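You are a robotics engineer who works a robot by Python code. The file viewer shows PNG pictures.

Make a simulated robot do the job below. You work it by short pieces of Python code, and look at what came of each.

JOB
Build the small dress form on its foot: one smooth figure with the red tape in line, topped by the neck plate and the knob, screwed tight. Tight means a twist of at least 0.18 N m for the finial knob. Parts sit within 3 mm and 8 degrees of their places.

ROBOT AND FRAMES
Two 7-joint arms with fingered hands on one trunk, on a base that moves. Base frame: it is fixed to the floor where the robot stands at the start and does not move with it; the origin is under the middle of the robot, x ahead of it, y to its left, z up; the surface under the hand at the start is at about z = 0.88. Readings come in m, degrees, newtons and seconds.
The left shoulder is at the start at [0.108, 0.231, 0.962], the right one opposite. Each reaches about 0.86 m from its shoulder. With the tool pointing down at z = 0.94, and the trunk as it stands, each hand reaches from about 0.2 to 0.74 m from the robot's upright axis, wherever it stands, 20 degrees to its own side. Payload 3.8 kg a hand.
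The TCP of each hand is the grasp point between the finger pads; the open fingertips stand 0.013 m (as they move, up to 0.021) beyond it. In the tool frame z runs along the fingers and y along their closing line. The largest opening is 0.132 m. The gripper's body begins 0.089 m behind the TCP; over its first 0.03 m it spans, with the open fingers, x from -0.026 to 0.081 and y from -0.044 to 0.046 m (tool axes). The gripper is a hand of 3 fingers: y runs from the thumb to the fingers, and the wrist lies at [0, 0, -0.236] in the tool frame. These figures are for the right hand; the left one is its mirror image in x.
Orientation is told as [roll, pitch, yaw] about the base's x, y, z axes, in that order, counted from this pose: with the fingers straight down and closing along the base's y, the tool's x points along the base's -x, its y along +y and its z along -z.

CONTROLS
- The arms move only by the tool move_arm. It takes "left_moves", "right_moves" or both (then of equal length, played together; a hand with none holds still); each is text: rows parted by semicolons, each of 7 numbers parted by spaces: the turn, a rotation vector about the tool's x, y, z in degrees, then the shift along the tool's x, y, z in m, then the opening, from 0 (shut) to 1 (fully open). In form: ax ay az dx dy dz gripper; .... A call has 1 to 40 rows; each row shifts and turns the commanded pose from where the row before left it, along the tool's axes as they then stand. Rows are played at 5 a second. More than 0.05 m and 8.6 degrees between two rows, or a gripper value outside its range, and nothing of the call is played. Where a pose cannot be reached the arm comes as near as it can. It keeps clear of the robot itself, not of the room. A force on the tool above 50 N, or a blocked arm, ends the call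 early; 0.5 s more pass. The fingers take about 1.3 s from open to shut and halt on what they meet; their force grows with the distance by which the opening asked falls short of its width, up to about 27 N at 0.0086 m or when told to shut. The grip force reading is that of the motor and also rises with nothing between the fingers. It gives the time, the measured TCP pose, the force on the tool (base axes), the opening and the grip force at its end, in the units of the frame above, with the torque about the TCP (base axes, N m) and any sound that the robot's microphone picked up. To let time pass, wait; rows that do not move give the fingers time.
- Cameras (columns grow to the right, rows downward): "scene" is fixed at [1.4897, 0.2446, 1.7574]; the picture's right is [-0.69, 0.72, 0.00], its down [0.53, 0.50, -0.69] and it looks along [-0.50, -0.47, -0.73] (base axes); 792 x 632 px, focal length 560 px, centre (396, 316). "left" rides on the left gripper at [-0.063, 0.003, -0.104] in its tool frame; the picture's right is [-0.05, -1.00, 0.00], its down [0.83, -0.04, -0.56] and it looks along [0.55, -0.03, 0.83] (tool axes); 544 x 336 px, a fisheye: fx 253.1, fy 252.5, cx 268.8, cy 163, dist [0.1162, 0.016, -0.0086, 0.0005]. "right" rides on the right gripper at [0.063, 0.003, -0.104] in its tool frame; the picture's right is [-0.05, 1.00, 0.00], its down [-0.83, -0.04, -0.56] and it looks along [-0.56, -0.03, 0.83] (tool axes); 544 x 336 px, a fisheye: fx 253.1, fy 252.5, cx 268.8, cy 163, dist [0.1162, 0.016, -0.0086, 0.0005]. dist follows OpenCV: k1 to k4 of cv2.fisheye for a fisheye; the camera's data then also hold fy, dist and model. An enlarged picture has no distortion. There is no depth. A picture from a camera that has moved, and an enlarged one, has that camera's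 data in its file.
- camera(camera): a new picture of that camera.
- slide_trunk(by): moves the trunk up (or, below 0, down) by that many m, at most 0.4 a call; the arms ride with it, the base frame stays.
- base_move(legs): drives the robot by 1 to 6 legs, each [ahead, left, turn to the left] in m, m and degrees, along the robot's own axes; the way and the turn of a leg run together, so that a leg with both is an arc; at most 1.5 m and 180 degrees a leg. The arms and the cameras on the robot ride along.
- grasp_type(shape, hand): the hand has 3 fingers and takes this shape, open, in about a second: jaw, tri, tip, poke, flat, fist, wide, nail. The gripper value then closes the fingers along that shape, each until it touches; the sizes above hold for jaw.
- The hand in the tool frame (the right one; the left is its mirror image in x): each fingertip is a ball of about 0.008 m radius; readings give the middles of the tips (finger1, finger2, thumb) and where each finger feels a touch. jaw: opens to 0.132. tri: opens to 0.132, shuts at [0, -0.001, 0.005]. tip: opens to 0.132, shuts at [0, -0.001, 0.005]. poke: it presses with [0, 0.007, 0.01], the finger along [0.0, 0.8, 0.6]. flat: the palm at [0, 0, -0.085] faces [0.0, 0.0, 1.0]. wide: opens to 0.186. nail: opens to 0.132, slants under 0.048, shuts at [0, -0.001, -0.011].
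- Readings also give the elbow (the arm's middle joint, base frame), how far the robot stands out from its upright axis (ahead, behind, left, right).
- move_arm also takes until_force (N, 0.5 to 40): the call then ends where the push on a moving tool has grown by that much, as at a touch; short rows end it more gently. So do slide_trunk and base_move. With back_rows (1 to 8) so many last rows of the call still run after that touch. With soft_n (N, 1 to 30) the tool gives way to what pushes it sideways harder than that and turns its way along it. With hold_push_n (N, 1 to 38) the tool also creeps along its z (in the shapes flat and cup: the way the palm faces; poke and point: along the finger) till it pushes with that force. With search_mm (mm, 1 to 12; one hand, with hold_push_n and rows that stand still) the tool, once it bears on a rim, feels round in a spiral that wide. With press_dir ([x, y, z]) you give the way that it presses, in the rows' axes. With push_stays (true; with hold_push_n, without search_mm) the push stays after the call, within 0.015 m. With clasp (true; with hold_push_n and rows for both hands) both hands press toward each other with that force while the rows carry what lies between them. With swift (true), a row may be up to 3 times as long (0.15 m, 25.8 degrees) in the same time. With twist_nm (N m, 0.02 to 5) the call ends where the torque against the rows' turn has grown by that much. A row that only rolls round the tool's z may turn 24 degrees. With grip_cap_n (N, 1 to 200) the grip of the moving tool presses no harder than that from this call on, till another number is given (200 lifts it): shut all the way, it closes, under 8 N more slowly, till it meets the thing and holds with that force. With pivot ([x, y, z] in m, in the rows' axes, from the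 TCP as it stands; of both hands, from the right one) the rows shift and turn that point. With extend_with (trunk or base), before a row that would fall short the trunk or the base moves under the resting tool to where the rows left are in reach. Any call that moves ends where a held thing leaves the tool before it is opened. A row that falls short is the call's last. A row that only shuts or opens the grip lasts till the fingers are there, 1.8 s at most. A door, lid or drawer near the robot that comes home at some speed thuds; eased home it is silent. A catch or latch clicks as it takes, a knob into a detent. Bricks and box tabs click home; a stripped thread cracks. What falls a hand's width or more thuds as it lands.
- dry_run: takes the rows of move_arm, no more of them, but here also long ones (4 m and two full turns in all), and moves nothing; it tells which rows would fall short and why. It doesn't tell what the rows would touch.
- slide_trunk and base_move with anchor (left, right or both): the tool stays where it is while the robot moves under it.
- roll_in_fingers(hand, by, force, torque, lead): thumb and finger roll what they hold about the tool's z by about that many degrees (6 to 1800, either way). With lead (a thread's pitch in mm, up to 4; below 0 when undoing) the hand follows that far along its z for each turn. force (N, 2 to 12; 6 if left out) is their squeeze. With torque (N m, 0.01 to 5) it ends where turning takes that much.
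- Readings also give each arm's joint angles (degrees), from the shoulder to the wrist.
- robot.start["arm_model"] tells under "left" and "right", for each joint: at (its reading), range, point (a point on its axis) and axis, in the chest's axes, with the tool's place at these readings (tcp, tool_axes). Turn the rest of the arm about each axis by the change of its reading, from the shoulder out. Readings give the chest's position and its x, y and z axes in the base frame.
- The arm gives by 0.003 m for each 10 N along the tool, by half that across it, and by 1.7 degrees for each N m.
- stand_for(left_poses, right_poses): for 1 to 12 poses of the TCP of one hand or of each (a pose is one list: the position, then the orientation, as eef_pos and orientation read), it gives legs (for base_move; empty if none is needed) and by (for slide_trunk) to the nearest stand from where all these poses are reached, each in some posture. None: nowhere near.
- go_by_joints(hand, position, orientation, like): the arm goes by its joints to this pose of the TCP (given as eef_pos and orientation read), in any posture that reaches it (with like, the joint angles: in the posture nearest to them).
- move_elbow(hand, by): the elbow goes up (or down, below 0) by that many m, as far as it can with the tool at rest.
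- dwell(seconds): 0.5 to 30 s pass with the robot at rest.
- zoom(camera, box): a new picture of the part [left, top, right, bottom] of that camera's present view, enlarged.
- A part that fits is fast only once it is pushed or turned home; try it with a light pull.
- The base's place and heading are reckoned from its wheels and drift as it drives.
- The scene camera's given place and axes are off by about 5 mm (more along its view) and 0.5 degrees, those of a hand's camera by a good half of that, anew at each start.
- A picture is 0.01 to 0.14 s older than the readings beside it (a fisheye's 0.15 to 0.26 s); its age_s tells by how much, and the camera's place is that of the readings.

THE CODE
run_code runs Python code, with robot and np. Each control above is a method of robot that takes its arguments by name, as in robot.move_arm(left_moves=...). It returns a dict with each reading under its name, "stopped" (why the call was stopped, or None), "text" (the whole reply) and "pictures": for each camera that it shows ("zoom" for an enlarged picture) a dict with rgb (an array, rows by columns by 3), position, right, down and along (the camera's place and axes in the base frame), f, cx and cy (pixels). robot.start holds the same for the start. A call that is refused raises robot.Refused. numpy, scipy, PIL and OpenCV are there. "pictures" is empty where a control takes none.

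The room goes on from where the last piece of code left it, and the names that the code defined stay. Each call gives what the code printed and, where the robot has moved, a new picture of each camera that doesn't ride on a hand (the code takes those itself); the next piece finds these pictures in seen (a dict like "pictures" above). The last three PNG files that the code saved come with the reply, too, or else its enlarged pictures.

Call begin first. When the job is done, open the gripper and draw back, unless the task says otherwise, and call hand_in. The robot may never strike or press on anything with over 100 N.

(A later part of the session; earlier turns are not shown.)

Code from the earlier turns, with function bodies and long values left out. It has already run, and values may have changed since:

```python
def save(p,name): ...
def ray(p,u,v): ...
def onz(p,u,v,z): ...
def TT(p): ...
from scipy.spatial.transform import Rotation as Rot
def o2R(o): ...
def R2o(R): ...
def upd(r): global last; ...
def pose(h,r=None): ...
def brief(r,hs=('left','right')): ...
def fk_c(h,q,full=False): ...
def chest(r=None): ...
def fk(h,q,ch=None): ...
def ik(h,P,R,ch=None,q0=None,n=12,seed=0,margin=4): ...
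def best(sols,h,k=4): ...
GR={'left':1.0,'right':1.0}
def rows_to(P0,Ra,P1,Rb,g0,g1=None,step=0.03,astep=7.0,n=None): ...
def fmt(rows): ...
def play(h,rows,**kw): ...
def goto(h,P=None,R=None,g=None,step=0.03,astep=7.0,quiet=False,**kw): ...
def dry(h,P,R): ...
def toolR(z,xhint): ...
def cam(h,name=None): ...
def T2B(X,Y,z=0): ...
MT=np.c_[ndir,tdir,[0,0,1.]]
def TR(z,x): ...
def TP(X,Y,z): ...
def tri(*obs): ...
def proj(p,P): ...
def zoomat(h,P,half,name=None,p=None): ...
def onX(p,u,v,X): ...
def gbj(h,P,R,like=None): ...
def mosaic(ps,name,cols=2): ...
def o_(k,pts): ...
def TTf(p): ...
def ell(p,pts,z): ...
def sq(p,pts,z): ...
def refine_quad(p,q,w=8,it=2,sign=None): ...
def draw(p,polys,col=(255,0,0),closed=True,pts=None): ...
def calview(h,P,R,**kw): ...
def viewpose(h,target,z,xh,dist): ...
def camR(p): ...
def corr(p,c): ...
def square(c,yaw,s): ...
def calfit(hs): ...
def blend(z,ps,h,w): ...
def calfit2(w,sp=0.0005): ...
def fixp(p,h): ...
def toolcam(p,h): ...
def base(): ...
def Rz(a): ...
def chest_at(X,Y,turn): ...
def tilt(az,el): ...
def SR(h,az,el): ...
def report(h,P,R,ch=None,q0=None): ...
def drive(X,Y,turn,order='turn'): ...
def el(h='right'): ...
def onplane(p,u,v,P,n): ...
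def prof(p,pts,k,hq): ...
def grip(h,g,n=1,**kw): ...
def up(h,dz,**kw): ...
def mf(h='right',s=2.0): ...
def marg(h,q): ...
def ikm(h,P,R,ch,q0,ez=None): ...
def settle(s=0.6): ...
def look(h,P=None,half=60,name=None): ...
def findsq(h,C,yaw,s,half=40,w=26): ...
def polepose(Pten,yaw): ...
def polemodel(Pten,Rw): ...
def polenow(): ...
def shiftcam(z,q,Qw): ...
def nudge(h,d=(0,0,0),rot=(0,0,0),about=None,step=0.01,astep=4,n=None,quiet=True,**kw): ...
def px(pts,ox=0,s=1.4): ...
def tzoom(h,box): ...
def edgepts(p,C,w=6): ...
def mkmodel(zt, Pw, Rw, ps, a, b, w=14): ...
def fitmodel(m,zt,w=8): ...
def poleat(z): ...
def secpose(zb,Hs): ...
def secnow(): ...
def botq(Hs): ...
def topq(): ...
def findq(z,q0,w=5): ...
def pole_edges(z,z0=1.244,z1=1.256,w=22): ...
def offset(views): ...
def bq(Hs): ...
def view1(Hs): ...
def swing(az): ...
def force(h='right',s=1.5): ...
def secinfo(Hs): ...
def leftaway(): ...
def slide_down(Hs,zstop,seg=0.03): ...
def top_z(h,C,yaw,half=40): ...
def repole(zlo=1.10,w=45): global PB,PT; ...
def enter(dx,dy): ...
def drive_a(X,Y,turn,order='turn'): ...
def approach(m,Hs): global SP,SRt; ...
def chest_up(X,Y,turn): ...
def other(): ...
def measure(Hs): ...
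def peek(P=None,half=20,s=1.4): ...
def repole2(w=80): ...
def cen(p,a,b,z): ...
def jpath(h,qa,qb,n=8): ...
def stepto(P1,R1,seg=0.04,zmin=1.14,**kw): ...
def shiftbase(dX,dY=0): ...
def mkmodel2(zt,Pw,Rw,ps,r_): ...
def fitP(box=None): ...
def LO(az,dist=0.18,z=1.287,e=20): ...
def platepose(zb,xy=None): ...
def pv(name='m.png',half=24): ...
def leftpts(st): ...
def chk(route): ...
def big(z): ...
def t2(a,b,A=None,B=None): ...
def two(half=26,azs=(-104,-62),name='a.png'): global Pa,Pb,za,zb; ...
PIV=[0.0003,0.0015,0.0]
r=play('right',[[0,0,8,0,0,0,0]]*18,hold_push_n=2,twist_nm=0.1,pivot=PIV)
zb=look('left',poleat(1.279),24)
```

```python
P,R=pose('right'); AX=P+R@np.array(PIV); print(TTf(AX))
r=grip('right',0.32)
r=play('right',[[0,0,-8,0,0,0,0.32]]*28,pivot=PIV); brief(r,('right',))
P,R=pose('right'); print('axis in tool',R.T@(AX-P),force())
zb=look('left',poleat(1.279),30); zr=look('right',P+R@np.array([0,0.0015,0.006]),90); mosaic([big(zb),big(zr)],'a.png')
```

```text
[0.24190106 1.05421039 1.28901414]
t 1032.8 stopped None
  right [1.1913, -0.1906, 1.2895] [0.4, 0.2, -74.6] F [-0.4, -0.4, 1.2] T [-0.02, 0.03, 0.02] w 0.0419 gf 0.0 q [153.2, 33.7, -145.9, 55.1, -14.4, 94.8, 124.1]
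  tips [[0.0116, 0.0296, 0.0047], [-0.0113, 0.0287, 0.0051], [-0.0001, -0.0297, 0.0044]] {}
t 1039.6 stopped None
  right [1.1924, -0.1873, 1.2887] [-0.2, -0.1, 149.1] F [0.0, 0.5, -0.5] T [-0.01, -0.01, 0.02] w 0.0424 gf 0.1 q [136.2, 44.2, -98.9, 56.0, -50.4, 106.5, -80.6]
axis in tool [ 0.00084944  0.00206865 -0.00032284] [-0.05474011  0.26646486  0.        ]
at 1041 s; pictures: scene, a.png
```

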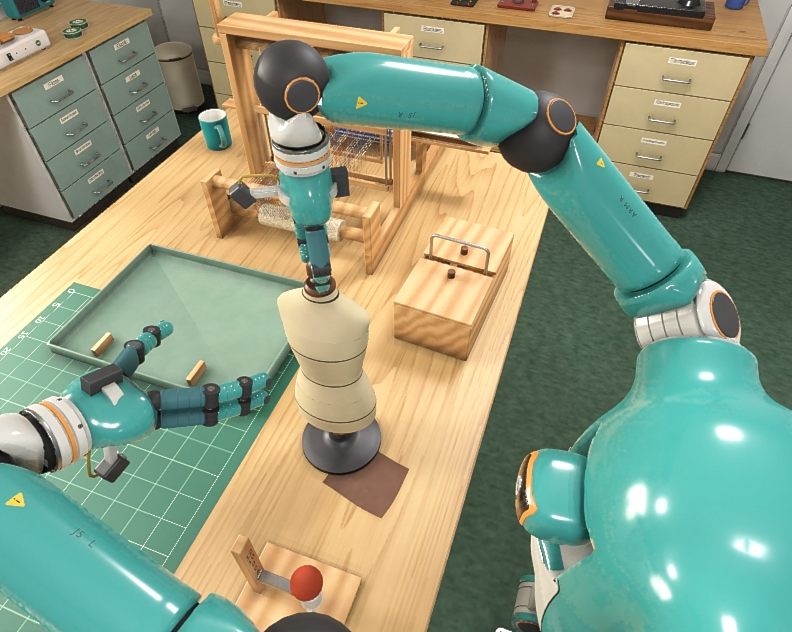

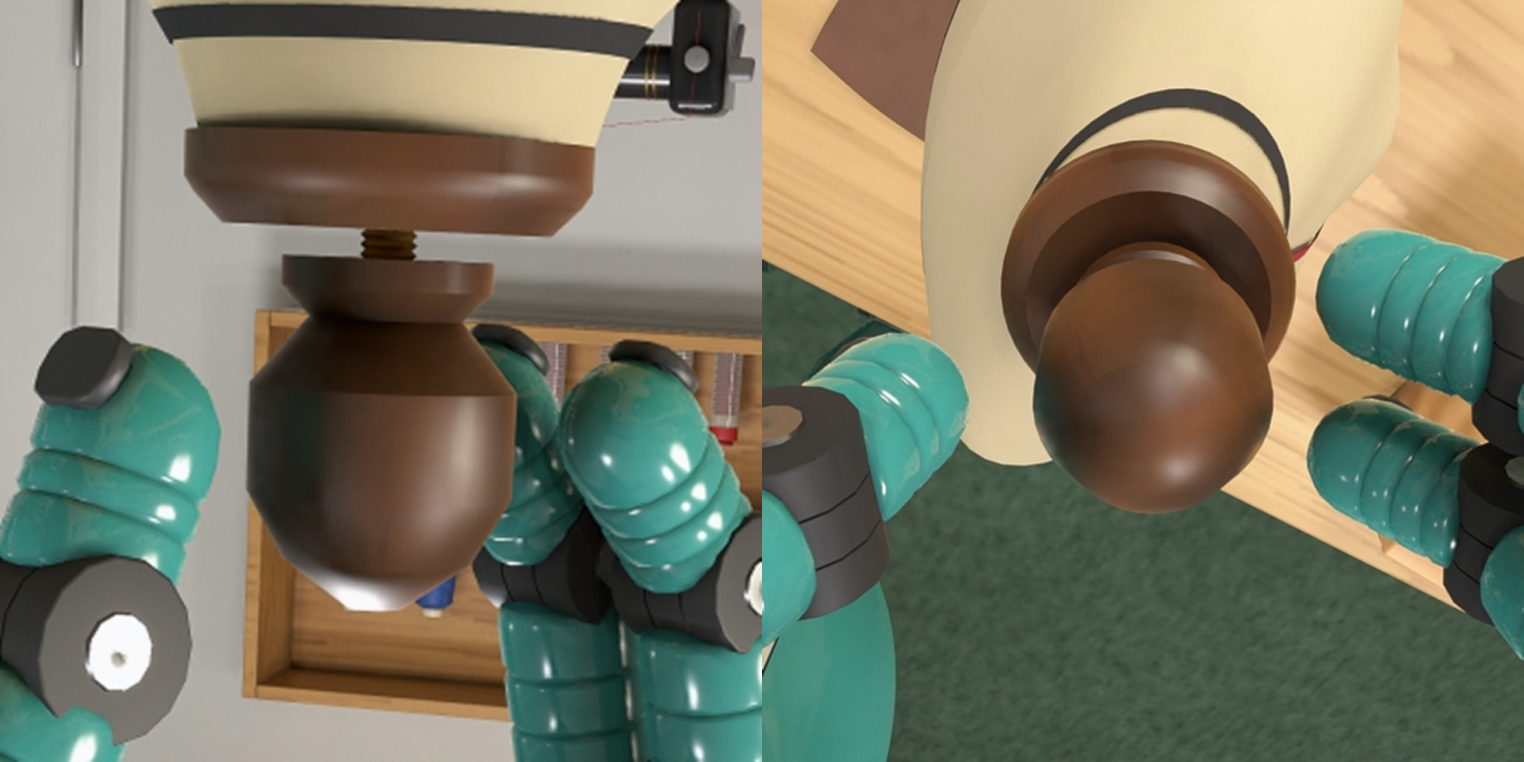

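```python
def stroke(n=27,tw=0.08,cap=8,push=2):
    r=play('right',[[0,0,0,0,0,0,0]]*2,grip_cap_n=cap); GR['right']=0
    print('grip',r['right_grip_width'],r['right_touch'],'F',force())
    R0=pose('right')[1]
    r=play('right',[[0,0,8,0,0,0,0]]*n,hold_push_n=push,twist_nm=tw,pivot=PIV); brief(r,('right',))
    P,R=pose('right'); print('turned',np.degrees(Rot.from_matrix(R0.T@R).as_rotvec()[2])%360,r.get('sound'),r['stopped'],force(),TTf(P+R@np.array(PIV)).round(4))
    return r
def rewind(n=27):
    r=play('right',[[0,0,0,0,0,0,0.32]]); GR['right']=0.32
    r=play('right',[[0,0,-8,0,0,0,0.32]]*n,pivot=PIV); P,R=pose('right'); print('axis in tool',(R.T@(AX-P)).round(4),r['right_joint angles'],r['stopped'])
r=stroke()
zb=look('left',poleat(1.279),24); save({'rgb':big(zb)},'a.png')
```

```text
grip 0.021 [[0.0084, 0.0146, 0.0046], [-0.0073, 0.0135, 0.005], [0.0012, -0.0109, 0.0035]] F [-0.19607984 -0.14160754 -0.04      ]
t 1050.1 stopped None
  right [1.19, -0.1906, 1.2864] [0.3, 0.0, -66.7] F [0.1, -2.5, 1.7] T [0.02, 0.03, 0.0] w 0.0211 gf 8.1 q [148.7, 39.2, -130.6, 56.3, -27.3, 96.8, 123.5]
turned 215.79966880589294 None None [ 2.41687676 -0.60308103  3.06      ] [0.2418 1.0534 1.2864]
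at 1052 s; pictures: scene, a.png
```

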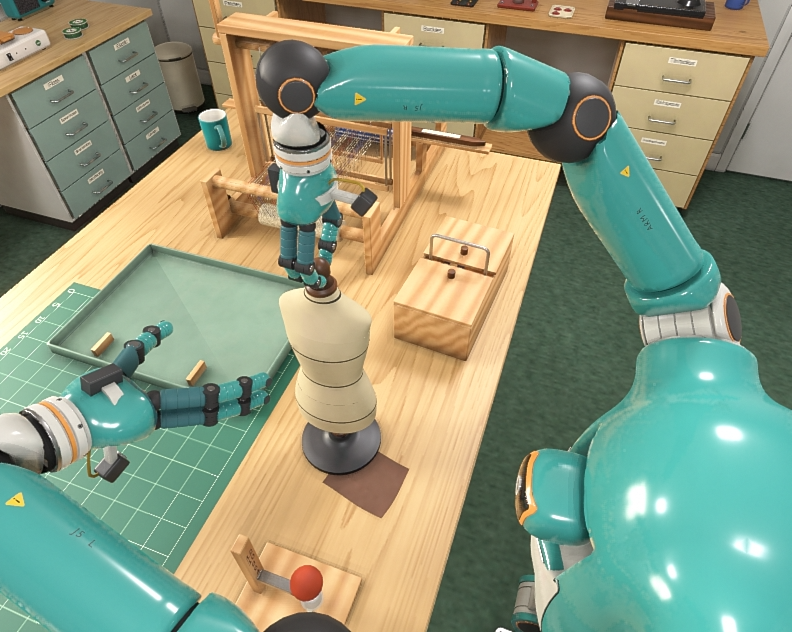

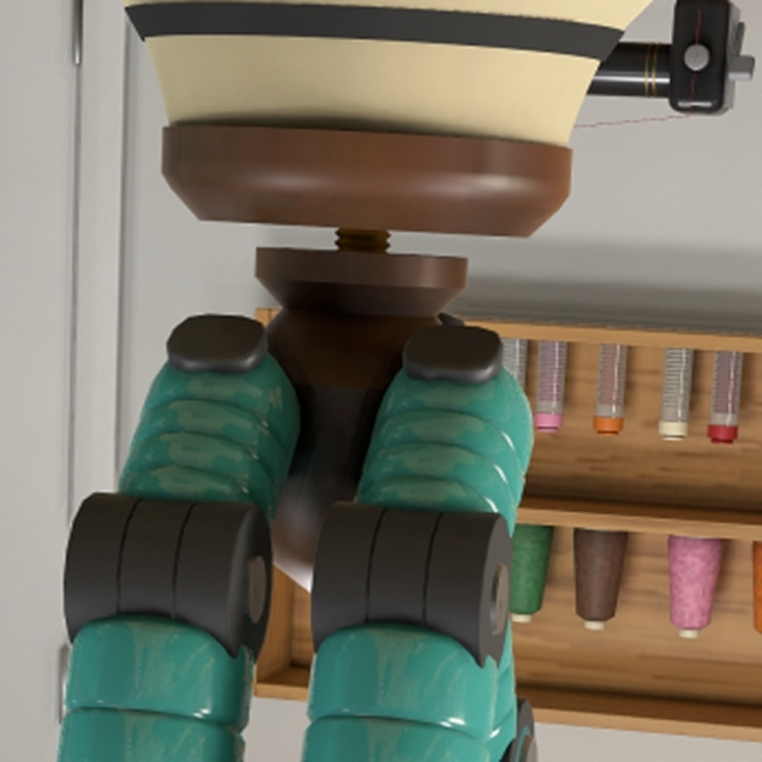

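```python
r=nudge('right',(0.002,0,0),step=0.0007,quiet=False); print(force())
r=grip('right',0.24); r=grip('right',0.32)
r=nudge('right',(0,0,0.003),step=0.001,quiet=False)
rewind()
P,R=pose('right'); print(TTf(P))
zb=look('left',poleat(1.279),30); zr=look('right',P+R@np.array([0,0.0015,0.006]),90); mosaic([big(zb),big(zr)],'a.png')
```

```text
stopped: None F [ 1.  -0.9  0.7] tcp [0.2437 1.052  1.2853] None
[ 1.39900379 -0.78891596 -0.13      ]
t 1056.0 stopped None
  right [1.1915, -0.1914, 1.2866] [0.4, 0.1, -66.4] F [0.4, 0.3, 0.5] T [0.0, 0.02, -0.02] w 0.0298 gf 0.0 q [147.5, 39.8, -127.4, 55.8, -29.7, 97.7, 124.5]
  tips [[0.0123, 0.0243, 0.0052], [-0.0118, 0.024, 0.0062], [-0.0003, -0.0258, 0.0038]] {}
t 1056.8 stopped None
  right [1.1914, -0.1914, 1.2867] [0.4, 0.1, -66.4] F [-0.2, 0.7, 0.2] T [0.0, 0.0, -0.01] w 0.0413 gf 0.0 q [147.5, 39.8, -127.4, 55.8, -29.7, 97.7, 124.5]
  tips [[0.0118, 0.0286, 0.0054], [-0.0115, 0.0287, 0.0052], [-0.0002, -0.0299, 0.0041]] {}
  stopped: None F [ 0.3  0.3 -0.5] tcp [0.2434 1.0518 1.2902] None
axis in tool [-0.0014  0.0003  0.0013] [131.7, 43.9, -88.3, 54.9, -57.8, 110.7, -78.3] None
[0.24289625 1.05522313 1.2903    ]
at 1065 s; pictures: scene, a.png
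```

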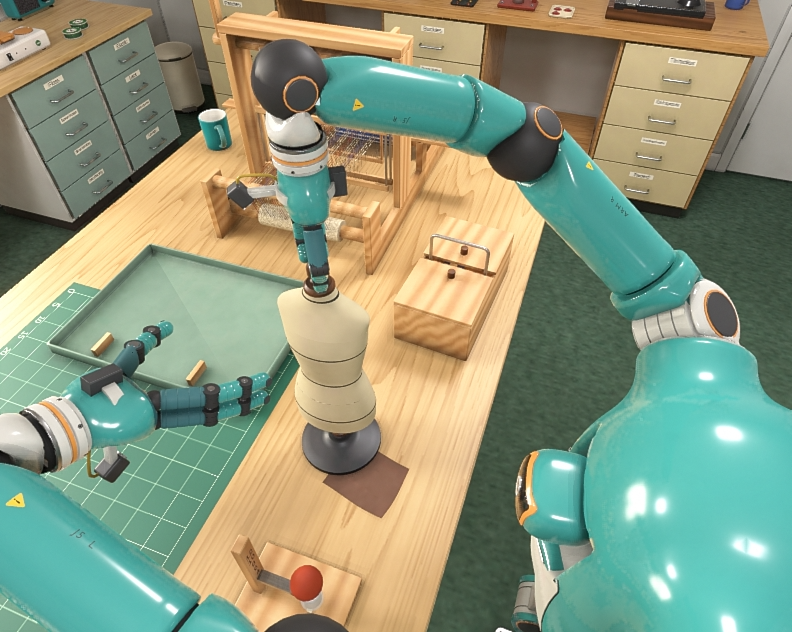

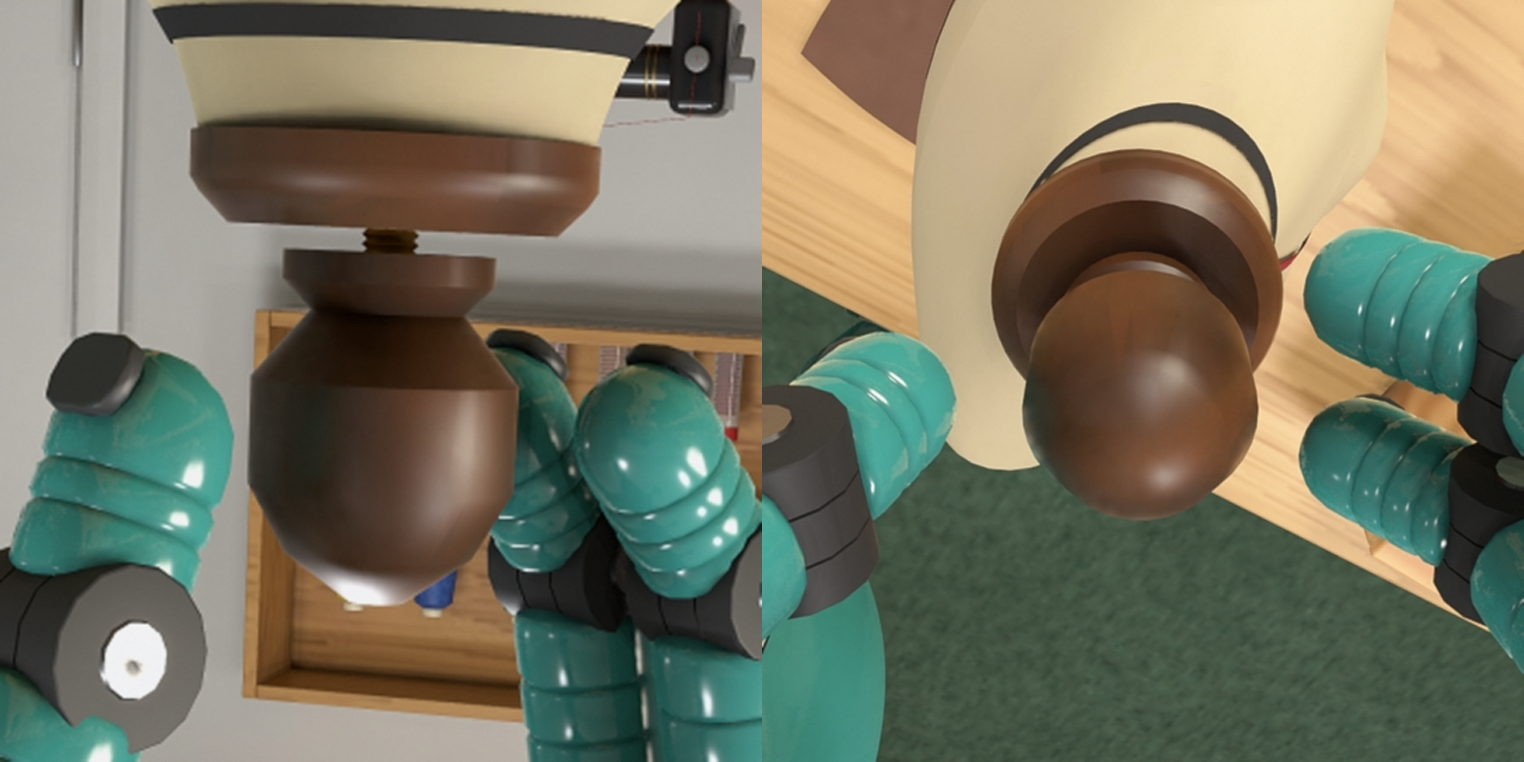

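```python
def centre(n=4):
    cs=[]
    for i in range(n):
        r=upd(robot.dwell(seconds=0.5)); t=np.array(r['right_fingertips'])[:,:2]
        A=2*(t[1:]-t[0]); b=(t[1:]**2).sum(1)-(t[0]**2).sum(); cs.append(np.linalg.solve(A,b))
    return np.mean(cs,0),np.std(cs,0)
def stroke(n=24,tw=0.08,cap=8):
    global PV
    r=play('right',[[0,0,0,0,0,0,0]]*2,grip_cap_n=cap); GR['right']=0
    cc,sd=centre(); PV=[float(cc[0]),float(cc[1]),0.0]
    P,R0=pose('right'); print('grip',r['right_grip_width'],'centre',cc.round(4),sd.round(4),'F',force().round(2),TTf(P+R0@np.array(PV)).round(4))
    r=play('right',[[0,0,8,0,0,0.001*8/360,0]]*n,twist_nm=tw,pivot=PV); brief(r,('right',))
    P,R=pose('right'); print('turned',round(np.degrees(Rot.from_matrix(R0.T@R).as_rotvec()[2])%360),r.get('sound'),r['stopped'],force().round(2),TTf(P+R@np.array(PV)).round(4))
    return r
r=stroke(26)
zb=look('left',poleat(1.279),24); save({'rgb':big(zb)},'a.png')
```

```text
grip 0.0196 centre [-0.0004  0.0011] [0. 0.] F [-0.2  -0.06 -0.12] [0.2432 1.0541 1.29  ]
t 1075.6 stopped None
  right [1.1912, -0.1921, 1.2886] [0.3, 0.2, -58.7] F [-0.5, 0.2, -0.1] T [0.02, -0.01, 0.0] w 0.0195 gf 6.5 q [146.1, 40.6, -123.3, 55.4, -32.9, 99.2, 118.3]
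turned 208 None None [0.26 0.33 0.08] [0.2442 1.0534 1.2886]
at 1077 s; pictures: scene, a.png
```

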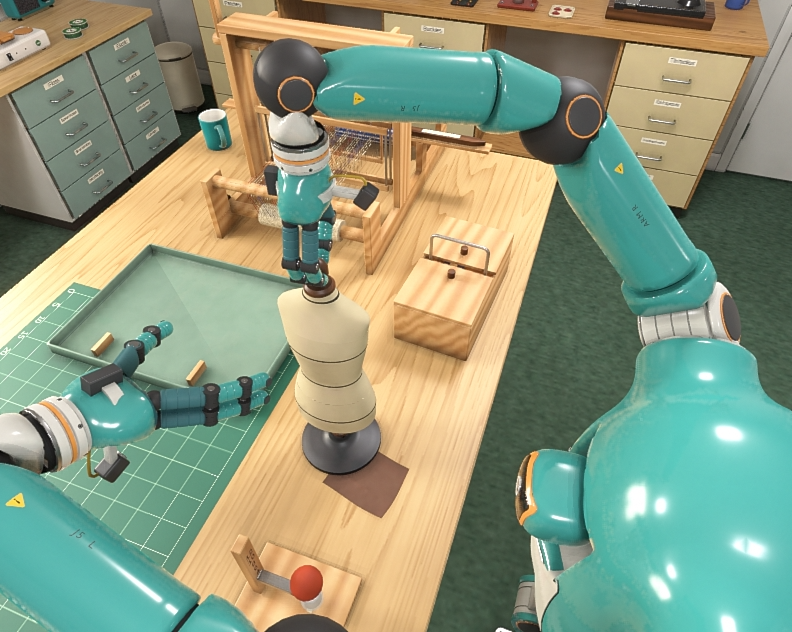

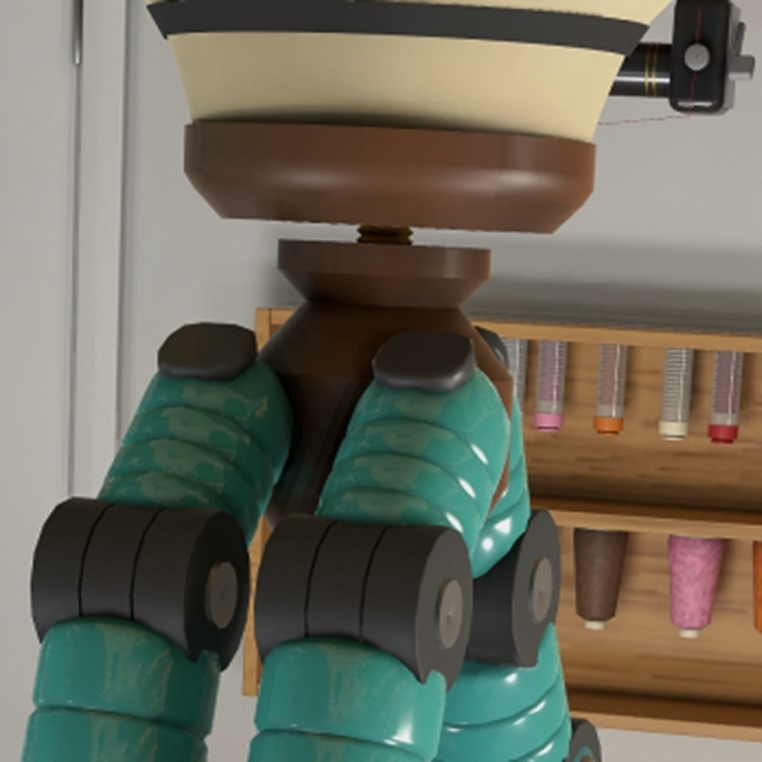

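```python
def rewind(n=24):
    r=play('right',[[0,0,0,0,0,0,0.32]]); GR['right']=0.32
    r=play('right',[[0,0,-8,0,0,0,0.32]]*n,pivot=PV); P,R=pose('right'); print('axis in tool',(R.T@(AX-P)).round(4),r['right_joint angles'],r['stopped'])
    return R.T@(AX-P)
AX=TP(0.2435,1.054,1.289)
ims=[]
for k in range(2):
    o=rewind()
    if np.linalg.norm(o[:2]-[0,0.0012])>0.0025: print('off centre'); break
    r=stroke(24)
    ims.append(big(look('left',poleat(1.279),24)))
    if r['stopped']: break
mosaic(ims,'a.png')
```

```text
axis in tool [-0.0002  0.0019 -0.0006] [132.3, 44.3, -89.9, 55.7, -56.6, 109.5, -62.9] None
grip 0.0221 centre [0.0001 0.0005] [0. 0.] F [ 0.27 -0.16 -0.05] [0.2435 1.0551 1.2886]
t 1094.3 stopped None
  right [1.1928, -0.1919, 1.2886] [0.4, -0.1, -58.5] F [-0.1, 0.6, -0.1] T [0.01, -0.01, 0.03] w 0.0214 gf 8.3 q [145.9, 40.3, -123.6, 54.9, -32.6, 99.1, 118.0]
turned 192 None None [-0.19 -0.19 -0.06] [0.2442 1.0543 1.2886]
axis in tool [ 0.0005  0.0018 -0.0007] [132.5, 44.6, -90.0, 55.8, -56.5, 109.5, -62.6] None
grip 0.0208 centre [-0.0004  0.0004] [0. 0.] F [0.44 0.1  0.02] [0.2429 1.0542 1.2881]
t 1112.5 stopped None
  right [1.1918, -0.1902, 1.2895] [0.4, 0.0, -58.7] F [0.0, 0.7, -0.3] T [0.0, 0.03, 0.02] w 0.0199 gf 5.8 q [146.4, 40.1, -124.5, 55.1, -31.8, 98.9, 117.9]
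turned 192 None None [ 0.06 -0.25  0.08] [0.2428 1.0541 1.2895]
at 1114 s; pictures: scene, a.png
```

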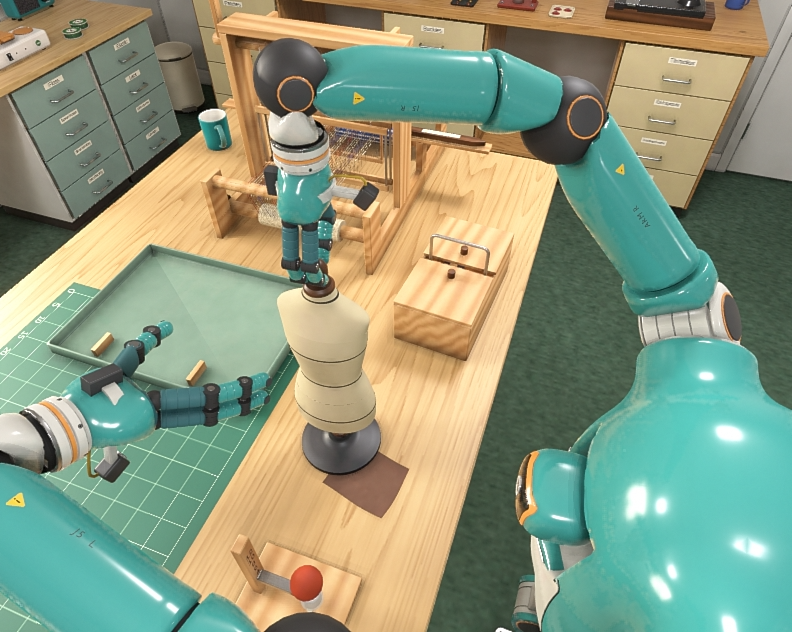

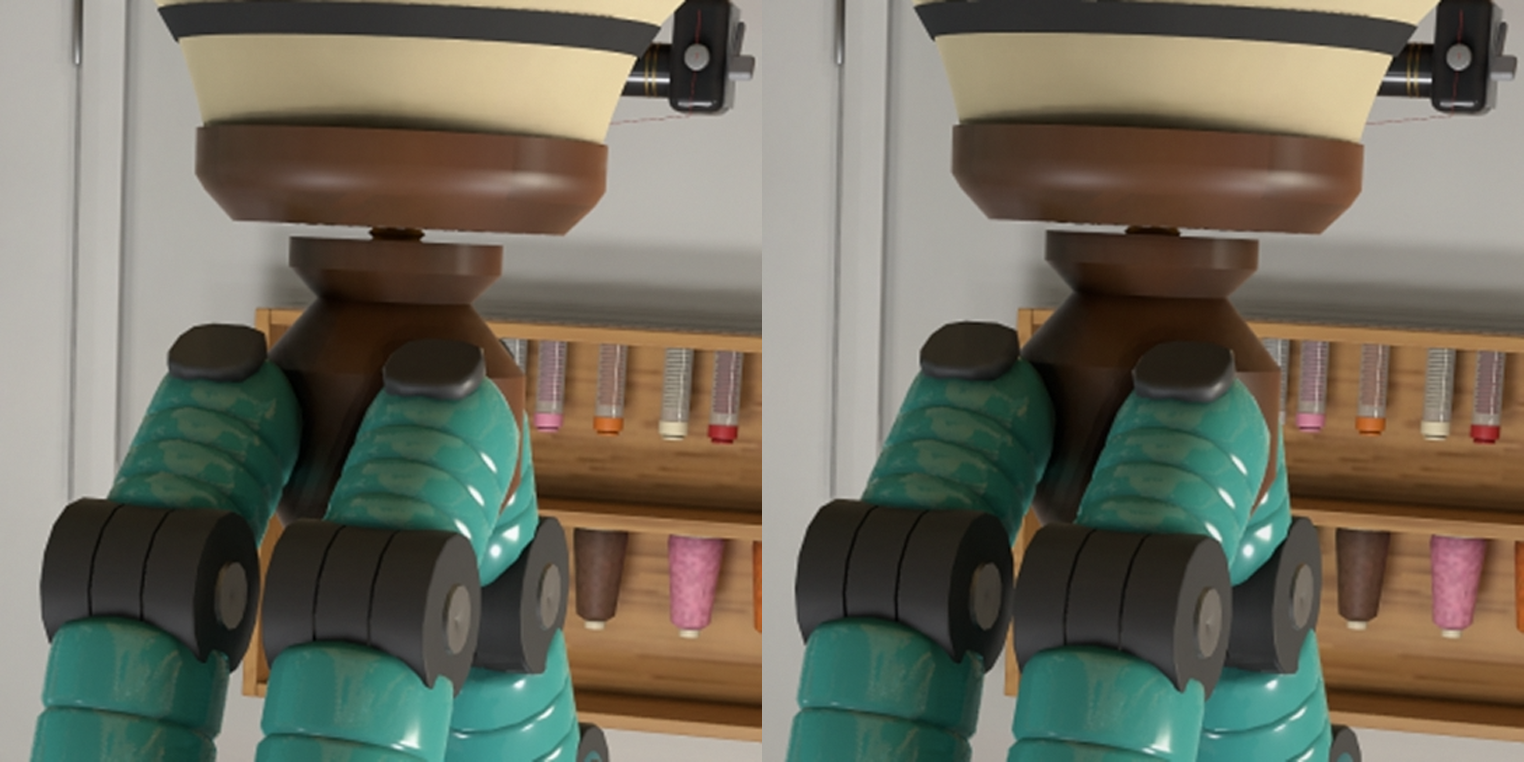

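```python
o=rewind()
r=stroke(24,tw=0.06)
i1=big(look('left',poleat(1.279),24))
o=rewind(22)
i2=big(look('left',poleat(1.279),24))
mosaic([i1,i2],'a.png')
zs=zoomat('scene',poleat(1.08),130,'b.png')
```

```text
axis in tool [0.0011 0.0005 0.0004] [132.5, 44.3, -90.1, 55.4, -56.6, 109.9, -63.2] None
grip 0.0198 centre [0.0004 0.0014] [0. 0.] F [-0.22  0.73 -0.02] [0.2435 1.0539 1.2883]
t 1131.0 stopped None
  right [1.1905, -0.1942, 1.2885] [0.4, 0.0, -58.5] F [-0.1, 0.1, 0.3] T [0.0, -0.04, 0.04] w 0.0195 gf 8.2 q [145.4, 40.7, -122.3, 54.7, -33.7, 99.7, 118.1]
turned 192 None None [-0.66  0.66  0.5 ] [0.245  1.0522 1.2885]
axis in tool [0.0006 0.0009 0.0006] [133.0, 43.9, -92.2, 54.6, -55.0, 109.3, -48.1] None
at 1139 s; pictures: scene, a.png, b.png
```

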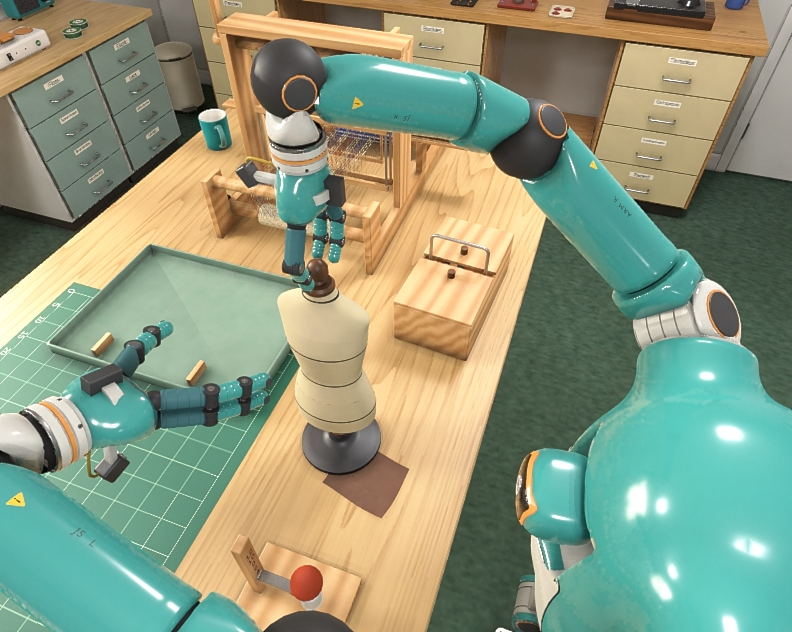

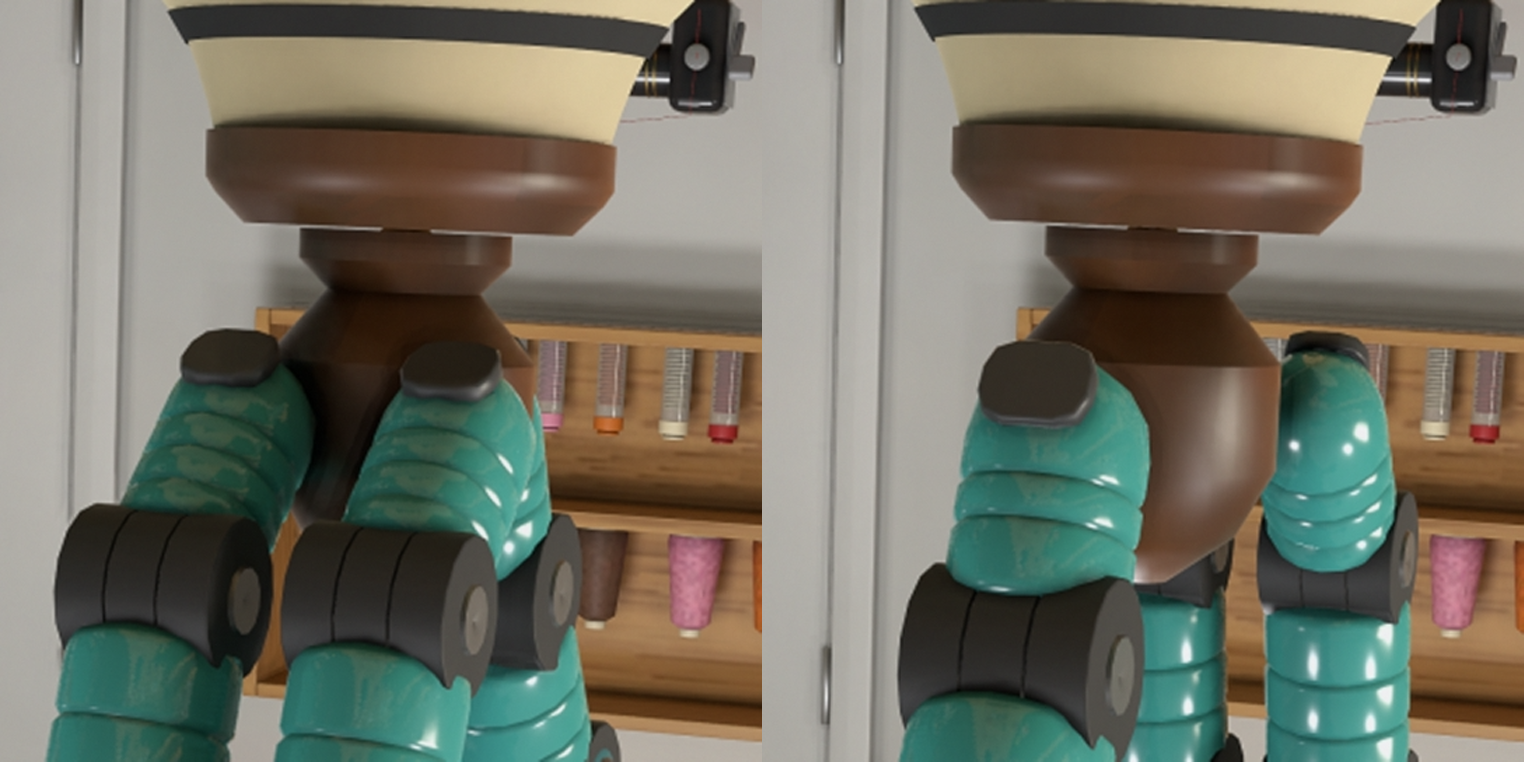

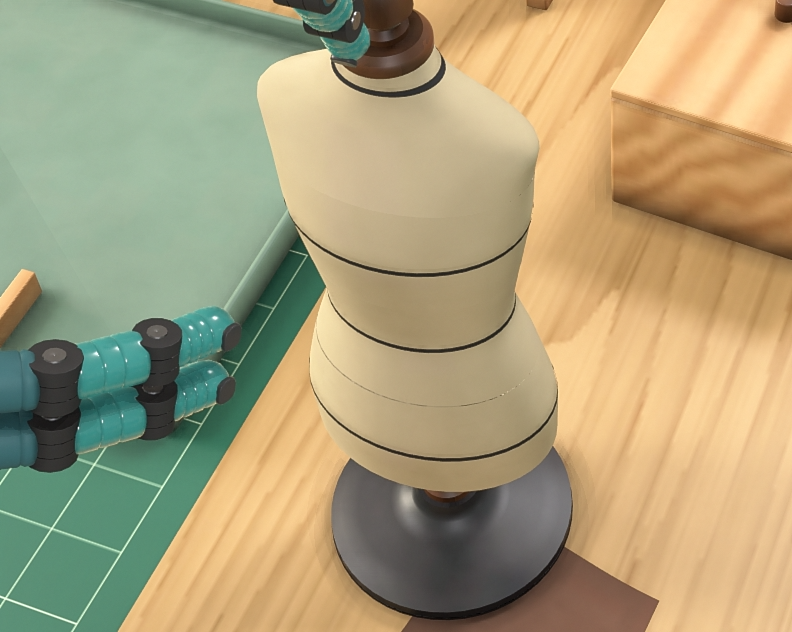

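```python
c=TTf(poleat(1.1)); Rl=TR(tilt(-90,18),[0,0,1])
goto('left',*LO(-92,dist=0.18,z=1.27),quiet=True)
print(dry('left',TP(c[0],c[1]+0.16,1.17),Rl)); report('left',TP(c[0],c[1]+0.16,1.17),Rl); report('left',TP(c[0],c[1],1.10),Rl)
goto('left',TP(c[0],c[1]+0.16,1.19),Rl); el('left')
pw=look('left',poleat(1.11),150); save({'rgb':big(pw)},'a.png')
```

```text
every row is in reach
left fingertips at the last pose, as now bent (base frame): [[1.309, -0.057, 1.156], [1.302, -0.06, 1.179], [1.368, -0.193, 1.168]]
 err 0.0 0.0 [ 83.  60. -60.  84. -27.  58.  22.] sh [-0.252  1.381  1.194] el [-0.009  1.595  1.204] wr [0.244 1.44  1.243]
 err 0.0 0.0 [ 85.  40. -68.  82. -35.  40.  25.] sh [-0.251  1.38   1.195] el [0.047 1.505 1.171] wr [0.244 1.28  1.173]
t 1142.0 stopped None
  left [1.3413, -0.1235, 1.1899] [-0.5, 71.9, 24.0] F [0.3, 0.3, -0.5] T [0.0, -0.01, 0.0] w 0.132 gf 0.1 q [83.8, 60.4, -58.8, 83.8, -27.1, 59.0, 23.7]
  elbow [-0.009  1.593  1.213] tcp [0.2435 1.2174 1.1899]
at 1143 s; pictures: scene, a.png
```

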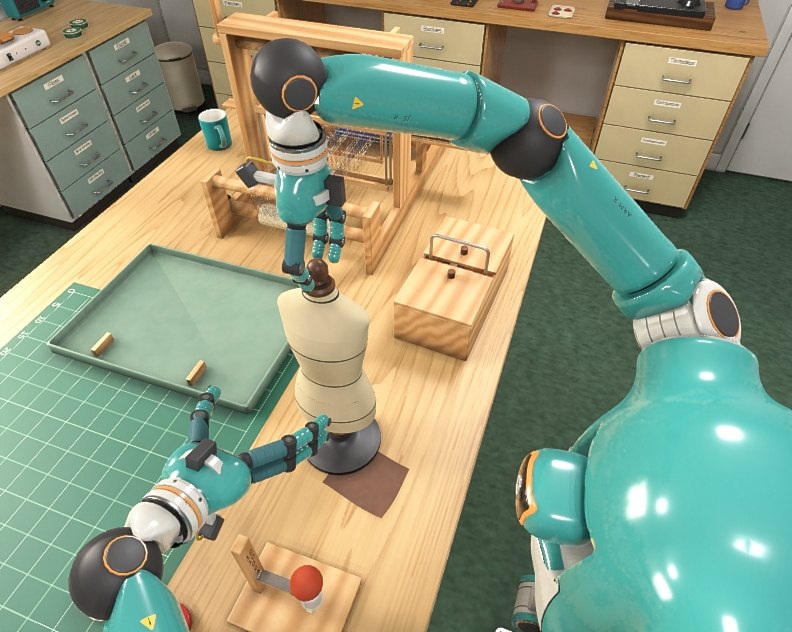

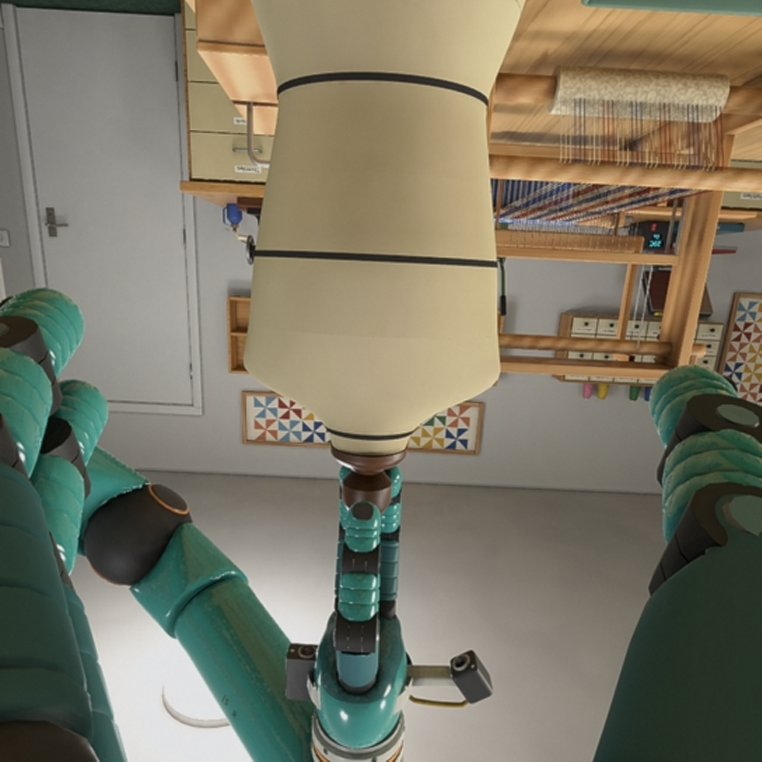

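```python
def onY(p,uv,Y):
    o,d=ray(p,*uv); o_=TTf(o); d_=MT.T@d; return o_+d_*(Y-o_[1])/d_[1]
for nm,a,b in (('hip',(251,0),(524,0)),('waist',(278,92),(488,104)),('mid',(268,170),(490,176)),('bust',(254,254),(497,265)),('sh',(245,358),(500,366))):
    A=onY(pw,px(a),c[1]); B=onY(pw,px(b),c[1]); print(nm,A.round(4),B.round(4),'w',round(abs(A[0]-B[0]),4),'mid',((A+B)/2).round(4))
zw=onY(pw,px((383,75)),c[1]+0.04); print(zw)
```

```text
hip [0.182  1.055  1.0488] [0.3039 1.055  1.0423] w 0.1219 mid [0.2429 1.055  1.0456]
waist [0.1938 1.055  1.0846] [0.2919 1.055  1.0845] w 0.0981 mid [0.2428 1.055  1.0845]
mid [0.1888 1.055  1.1181] [0.296  1.055  1.1155] w 0.1072 mid [0.2424 1.055  1.1168]
bust [0.1814 1.055  1.1571] [0.3037 1.055  1.1566] w 0.1223 mid [0.2425 1.055  1.1569]
sh [0.1757 1.055  1.2097] [0.3107 1.055  1.208 ] w 0.135 mid [0.2432 1.055  1.2089]
[0.24208661 1.09497117 1.08739171]
at 1143 s; pictures: none, as the robot has not moved
```

```python
W=TP(0.2428,1.055,1.085)
Pw=W-Rl@np.array([0,-0.0007,0.005])
goto('left',Pw-Rl[:,2]*0.11,Rl,step=0.02); el('left')
r=goto('left',Pw-Rl[:,2]*0.05,Rl,step=0.01,until_force=2); el('left')
if not r['stopped']: r=goto('left',Pw,Rl,step=0.006,until_force=2); el('left')
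P,R=pose('left'); print('waist centre in tool',R.T@(W-P))
pw=look('left',name='a.png')
zs=zoomat('scene',poleat(1.08),130,'b.png')
```

```text
t 1144.0 stopped None
  left [1.2915, -0.145, 1.1203] [-0.7, 72.2, 23.8] F [0.1, 0.5, 0.4] T [-0.01, 0.01, -0.01] w 0.132 gf 0.1 q [80.2, 54.2, -62.5, 86.8, -29.9, 49.6, 20.1]
  elbow [0.01  1.576 1.177] tcp [0.2425 1.1632 1.1203]
t 1146.7 stopped None
  left [1.2398, -0.1661, 1.1014] [1.4, 72.0, 25.7] F [0.7, 0.1, 0.0] T [0.03, -0.01, 0.02] w 0.132 gf 0.0 q [81.9, 47.9, -65.6, 86.7, -32.8, 43.4, 22.7]
  elbow [0.029 1.545 1.169] tcp [0.2403 1.1074 1.1014]
t 1149.2 stopped None
  left [1.1979, -0.1862, 1.0872] [-0.2, 71.8, 24.2] F [0.2, -0.5, 0.8] T [0.0, -0.03, 0.01] w 0.132 gf 0.1 q [83.7, 41.4, -68.0, 84.0, -35.1, 39.2, 23.8]
  elbow [0.046 1.51  1.163] tcp [0.2413 1.0609 1.0872]
waist centre in tool [-0.00025161 -0.00150408  0.00628372]
at 1150 s; pictures: scene, a.png, b.png
```

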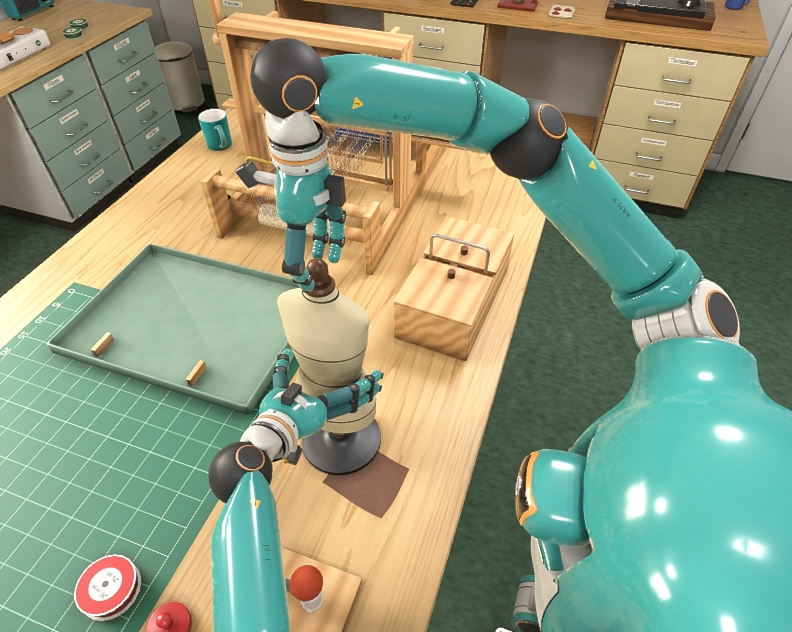

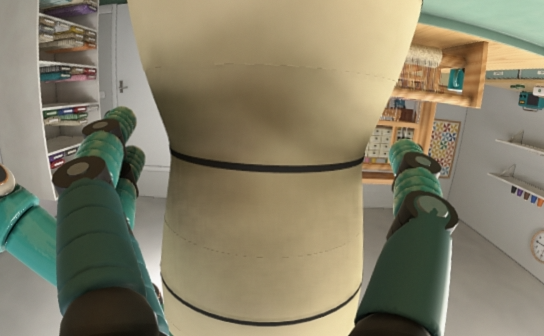

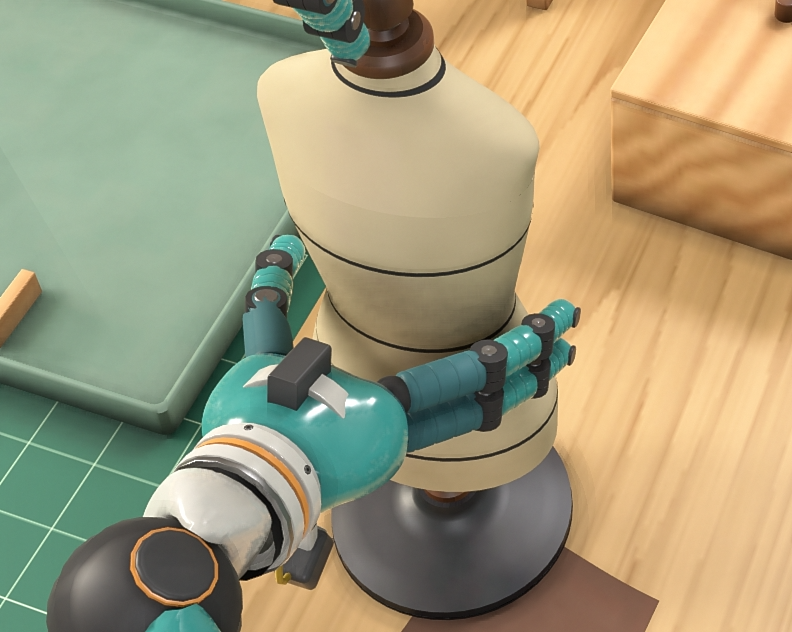

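```python
r=grip('left',0.82,grip_cap_n=6)
r=grip('left',0.60,n=3,grip_cap_n=6)
r=upd(robot.dwell(seconds=1.0)); print(MT.T@np.array(r['left_mean force']),r['left_ft_torque'],r['left_grip_width'],r['left_gripper_force'],r.get('left_touch'))
pw=look('left',name='a.png')
zs=zoomat('scene',poleat(1.08),130,'b.png')
```

```text
t 1151.5 stopped None
  left [1.1971, -0.1865, 1.0891] [-0.2, 71.8, 24.2] F [-0.6, 0.1, 0.3] T [0.01, 0.0, 0.01] w 0.109 gf 0.1 q [83.6, 41.4, -67.9, 83.9, -35.1, 39.2, 23.7]
  tips [[-0.0122, 0.0617, 0.005], [0.012, 0.062, 0.0057], [-0.0005, -0.0624, 0.0038]] {}
t 1152.6 stopped None
  left [1.1966, -0.1864, 1.0876] [-0.1, 71.7, 24.4] F [-0.9, 1.7, 0.7] T [0.05, 0.02, 0.02] w 0.0951 gf 5.6 q [83.6, 41.4, -68.0, 84.1, -35.0, 39.2, 23.8]
  tips [[-0.0126, 0.0558, 0.005], [0.0122, 0.0528, 0.0052], [-0.0002, -0.058, 0.005]] {'left_touch': [[-0.013, 0.0506, 0.006], [0.0117, 0.0475, 0.0046], [-0.0021, -0.0511, 0.0043]]}
[-1.9589822   0.08768548  0.87      ] [0.02, -0.01, 0.03] 0.0937 5.8 [[-0.013, 0.0499, 0.0048], [0.0119, 0.0467, 0.0052], [-0.0005, -0.0505, 0.0039]]
at 1154 s; pictures: scene, a.png, b.png
```

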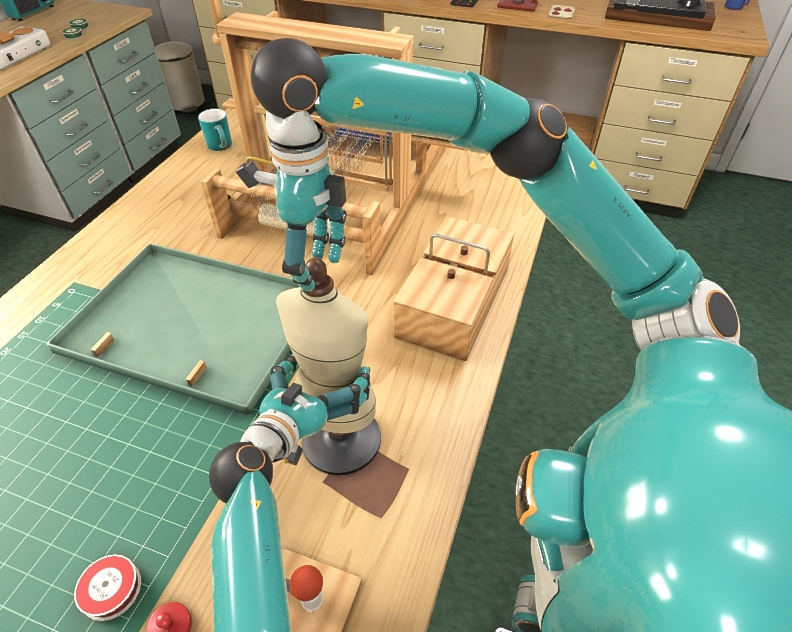

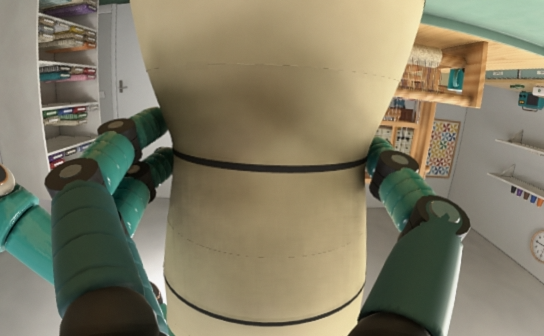

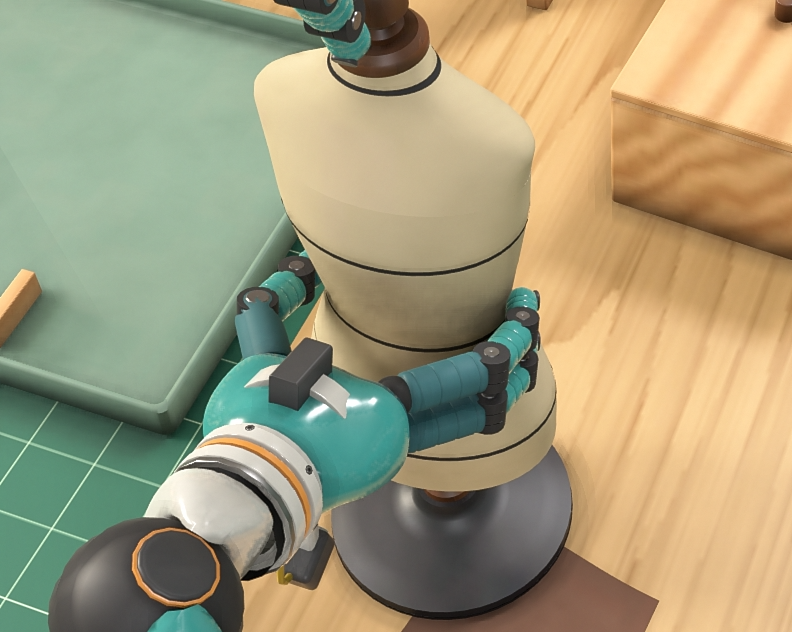

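```python
r=nudge('left',(-0.001,0,0),n=2,quiet=False)
r=grip('left',0.60,n=3,grip_cap_n=12)
r=upd(robot.dwell(seconds=1.0)); print(MT.T@np.array(r['left_mean force']),r['left_ft_torque'],r['left_grip_width'],r['left_gripper_force'],r.get('left_touch'))
P,R=pose('right'); print(TTf(P)); zr=look('right',P+R@np.array([0,0.0015,0.006]),90); save({'rgb':big(zr)},'a.png')
zs=zoomat('scene',poleat(1.08),130,'b.png')
```

```text
stopped: None F [-1.7 -0.2  0.5] tcp [0.2411 1.0595 1.0875] None
t 1155.5 stopped None
  left [1.1966, -0.1867, 1.0875] [-0.1, 71.7, 24.4] F [-0.7, 2.1, 0.0] T [0.02, 0.05, -0.03] w 0.0921 gf 12.1 q [83.6, 41.4, -68.0, 84.0, -35.0, 39.2, 23.8]
  tips [[-0.0122, 0.0547, 0.0049], [0.0122, 0.0528, 0.0052], [0.0002, -0.057, 0.0047]] {'left_touch': [[-0.0135, 0.0494, 0.0051], [0.0125, 0.0461, 0.0044], [-0.0001, -0.0521, 0.0032]]}
[-1.53426671 -0.25889315  0.53      ] [0.03, 0.04, -0.02] 0.092 11.7 [[-0.0131, 0.05, 0.0049], [0.0118, 0.0467, 0.0051], [0.0002, -0.0513, 0.004]]
[0.24268118 1.05499131 1.2897    ]
at 1157 s; pictures: scene, a.png, b.png
```

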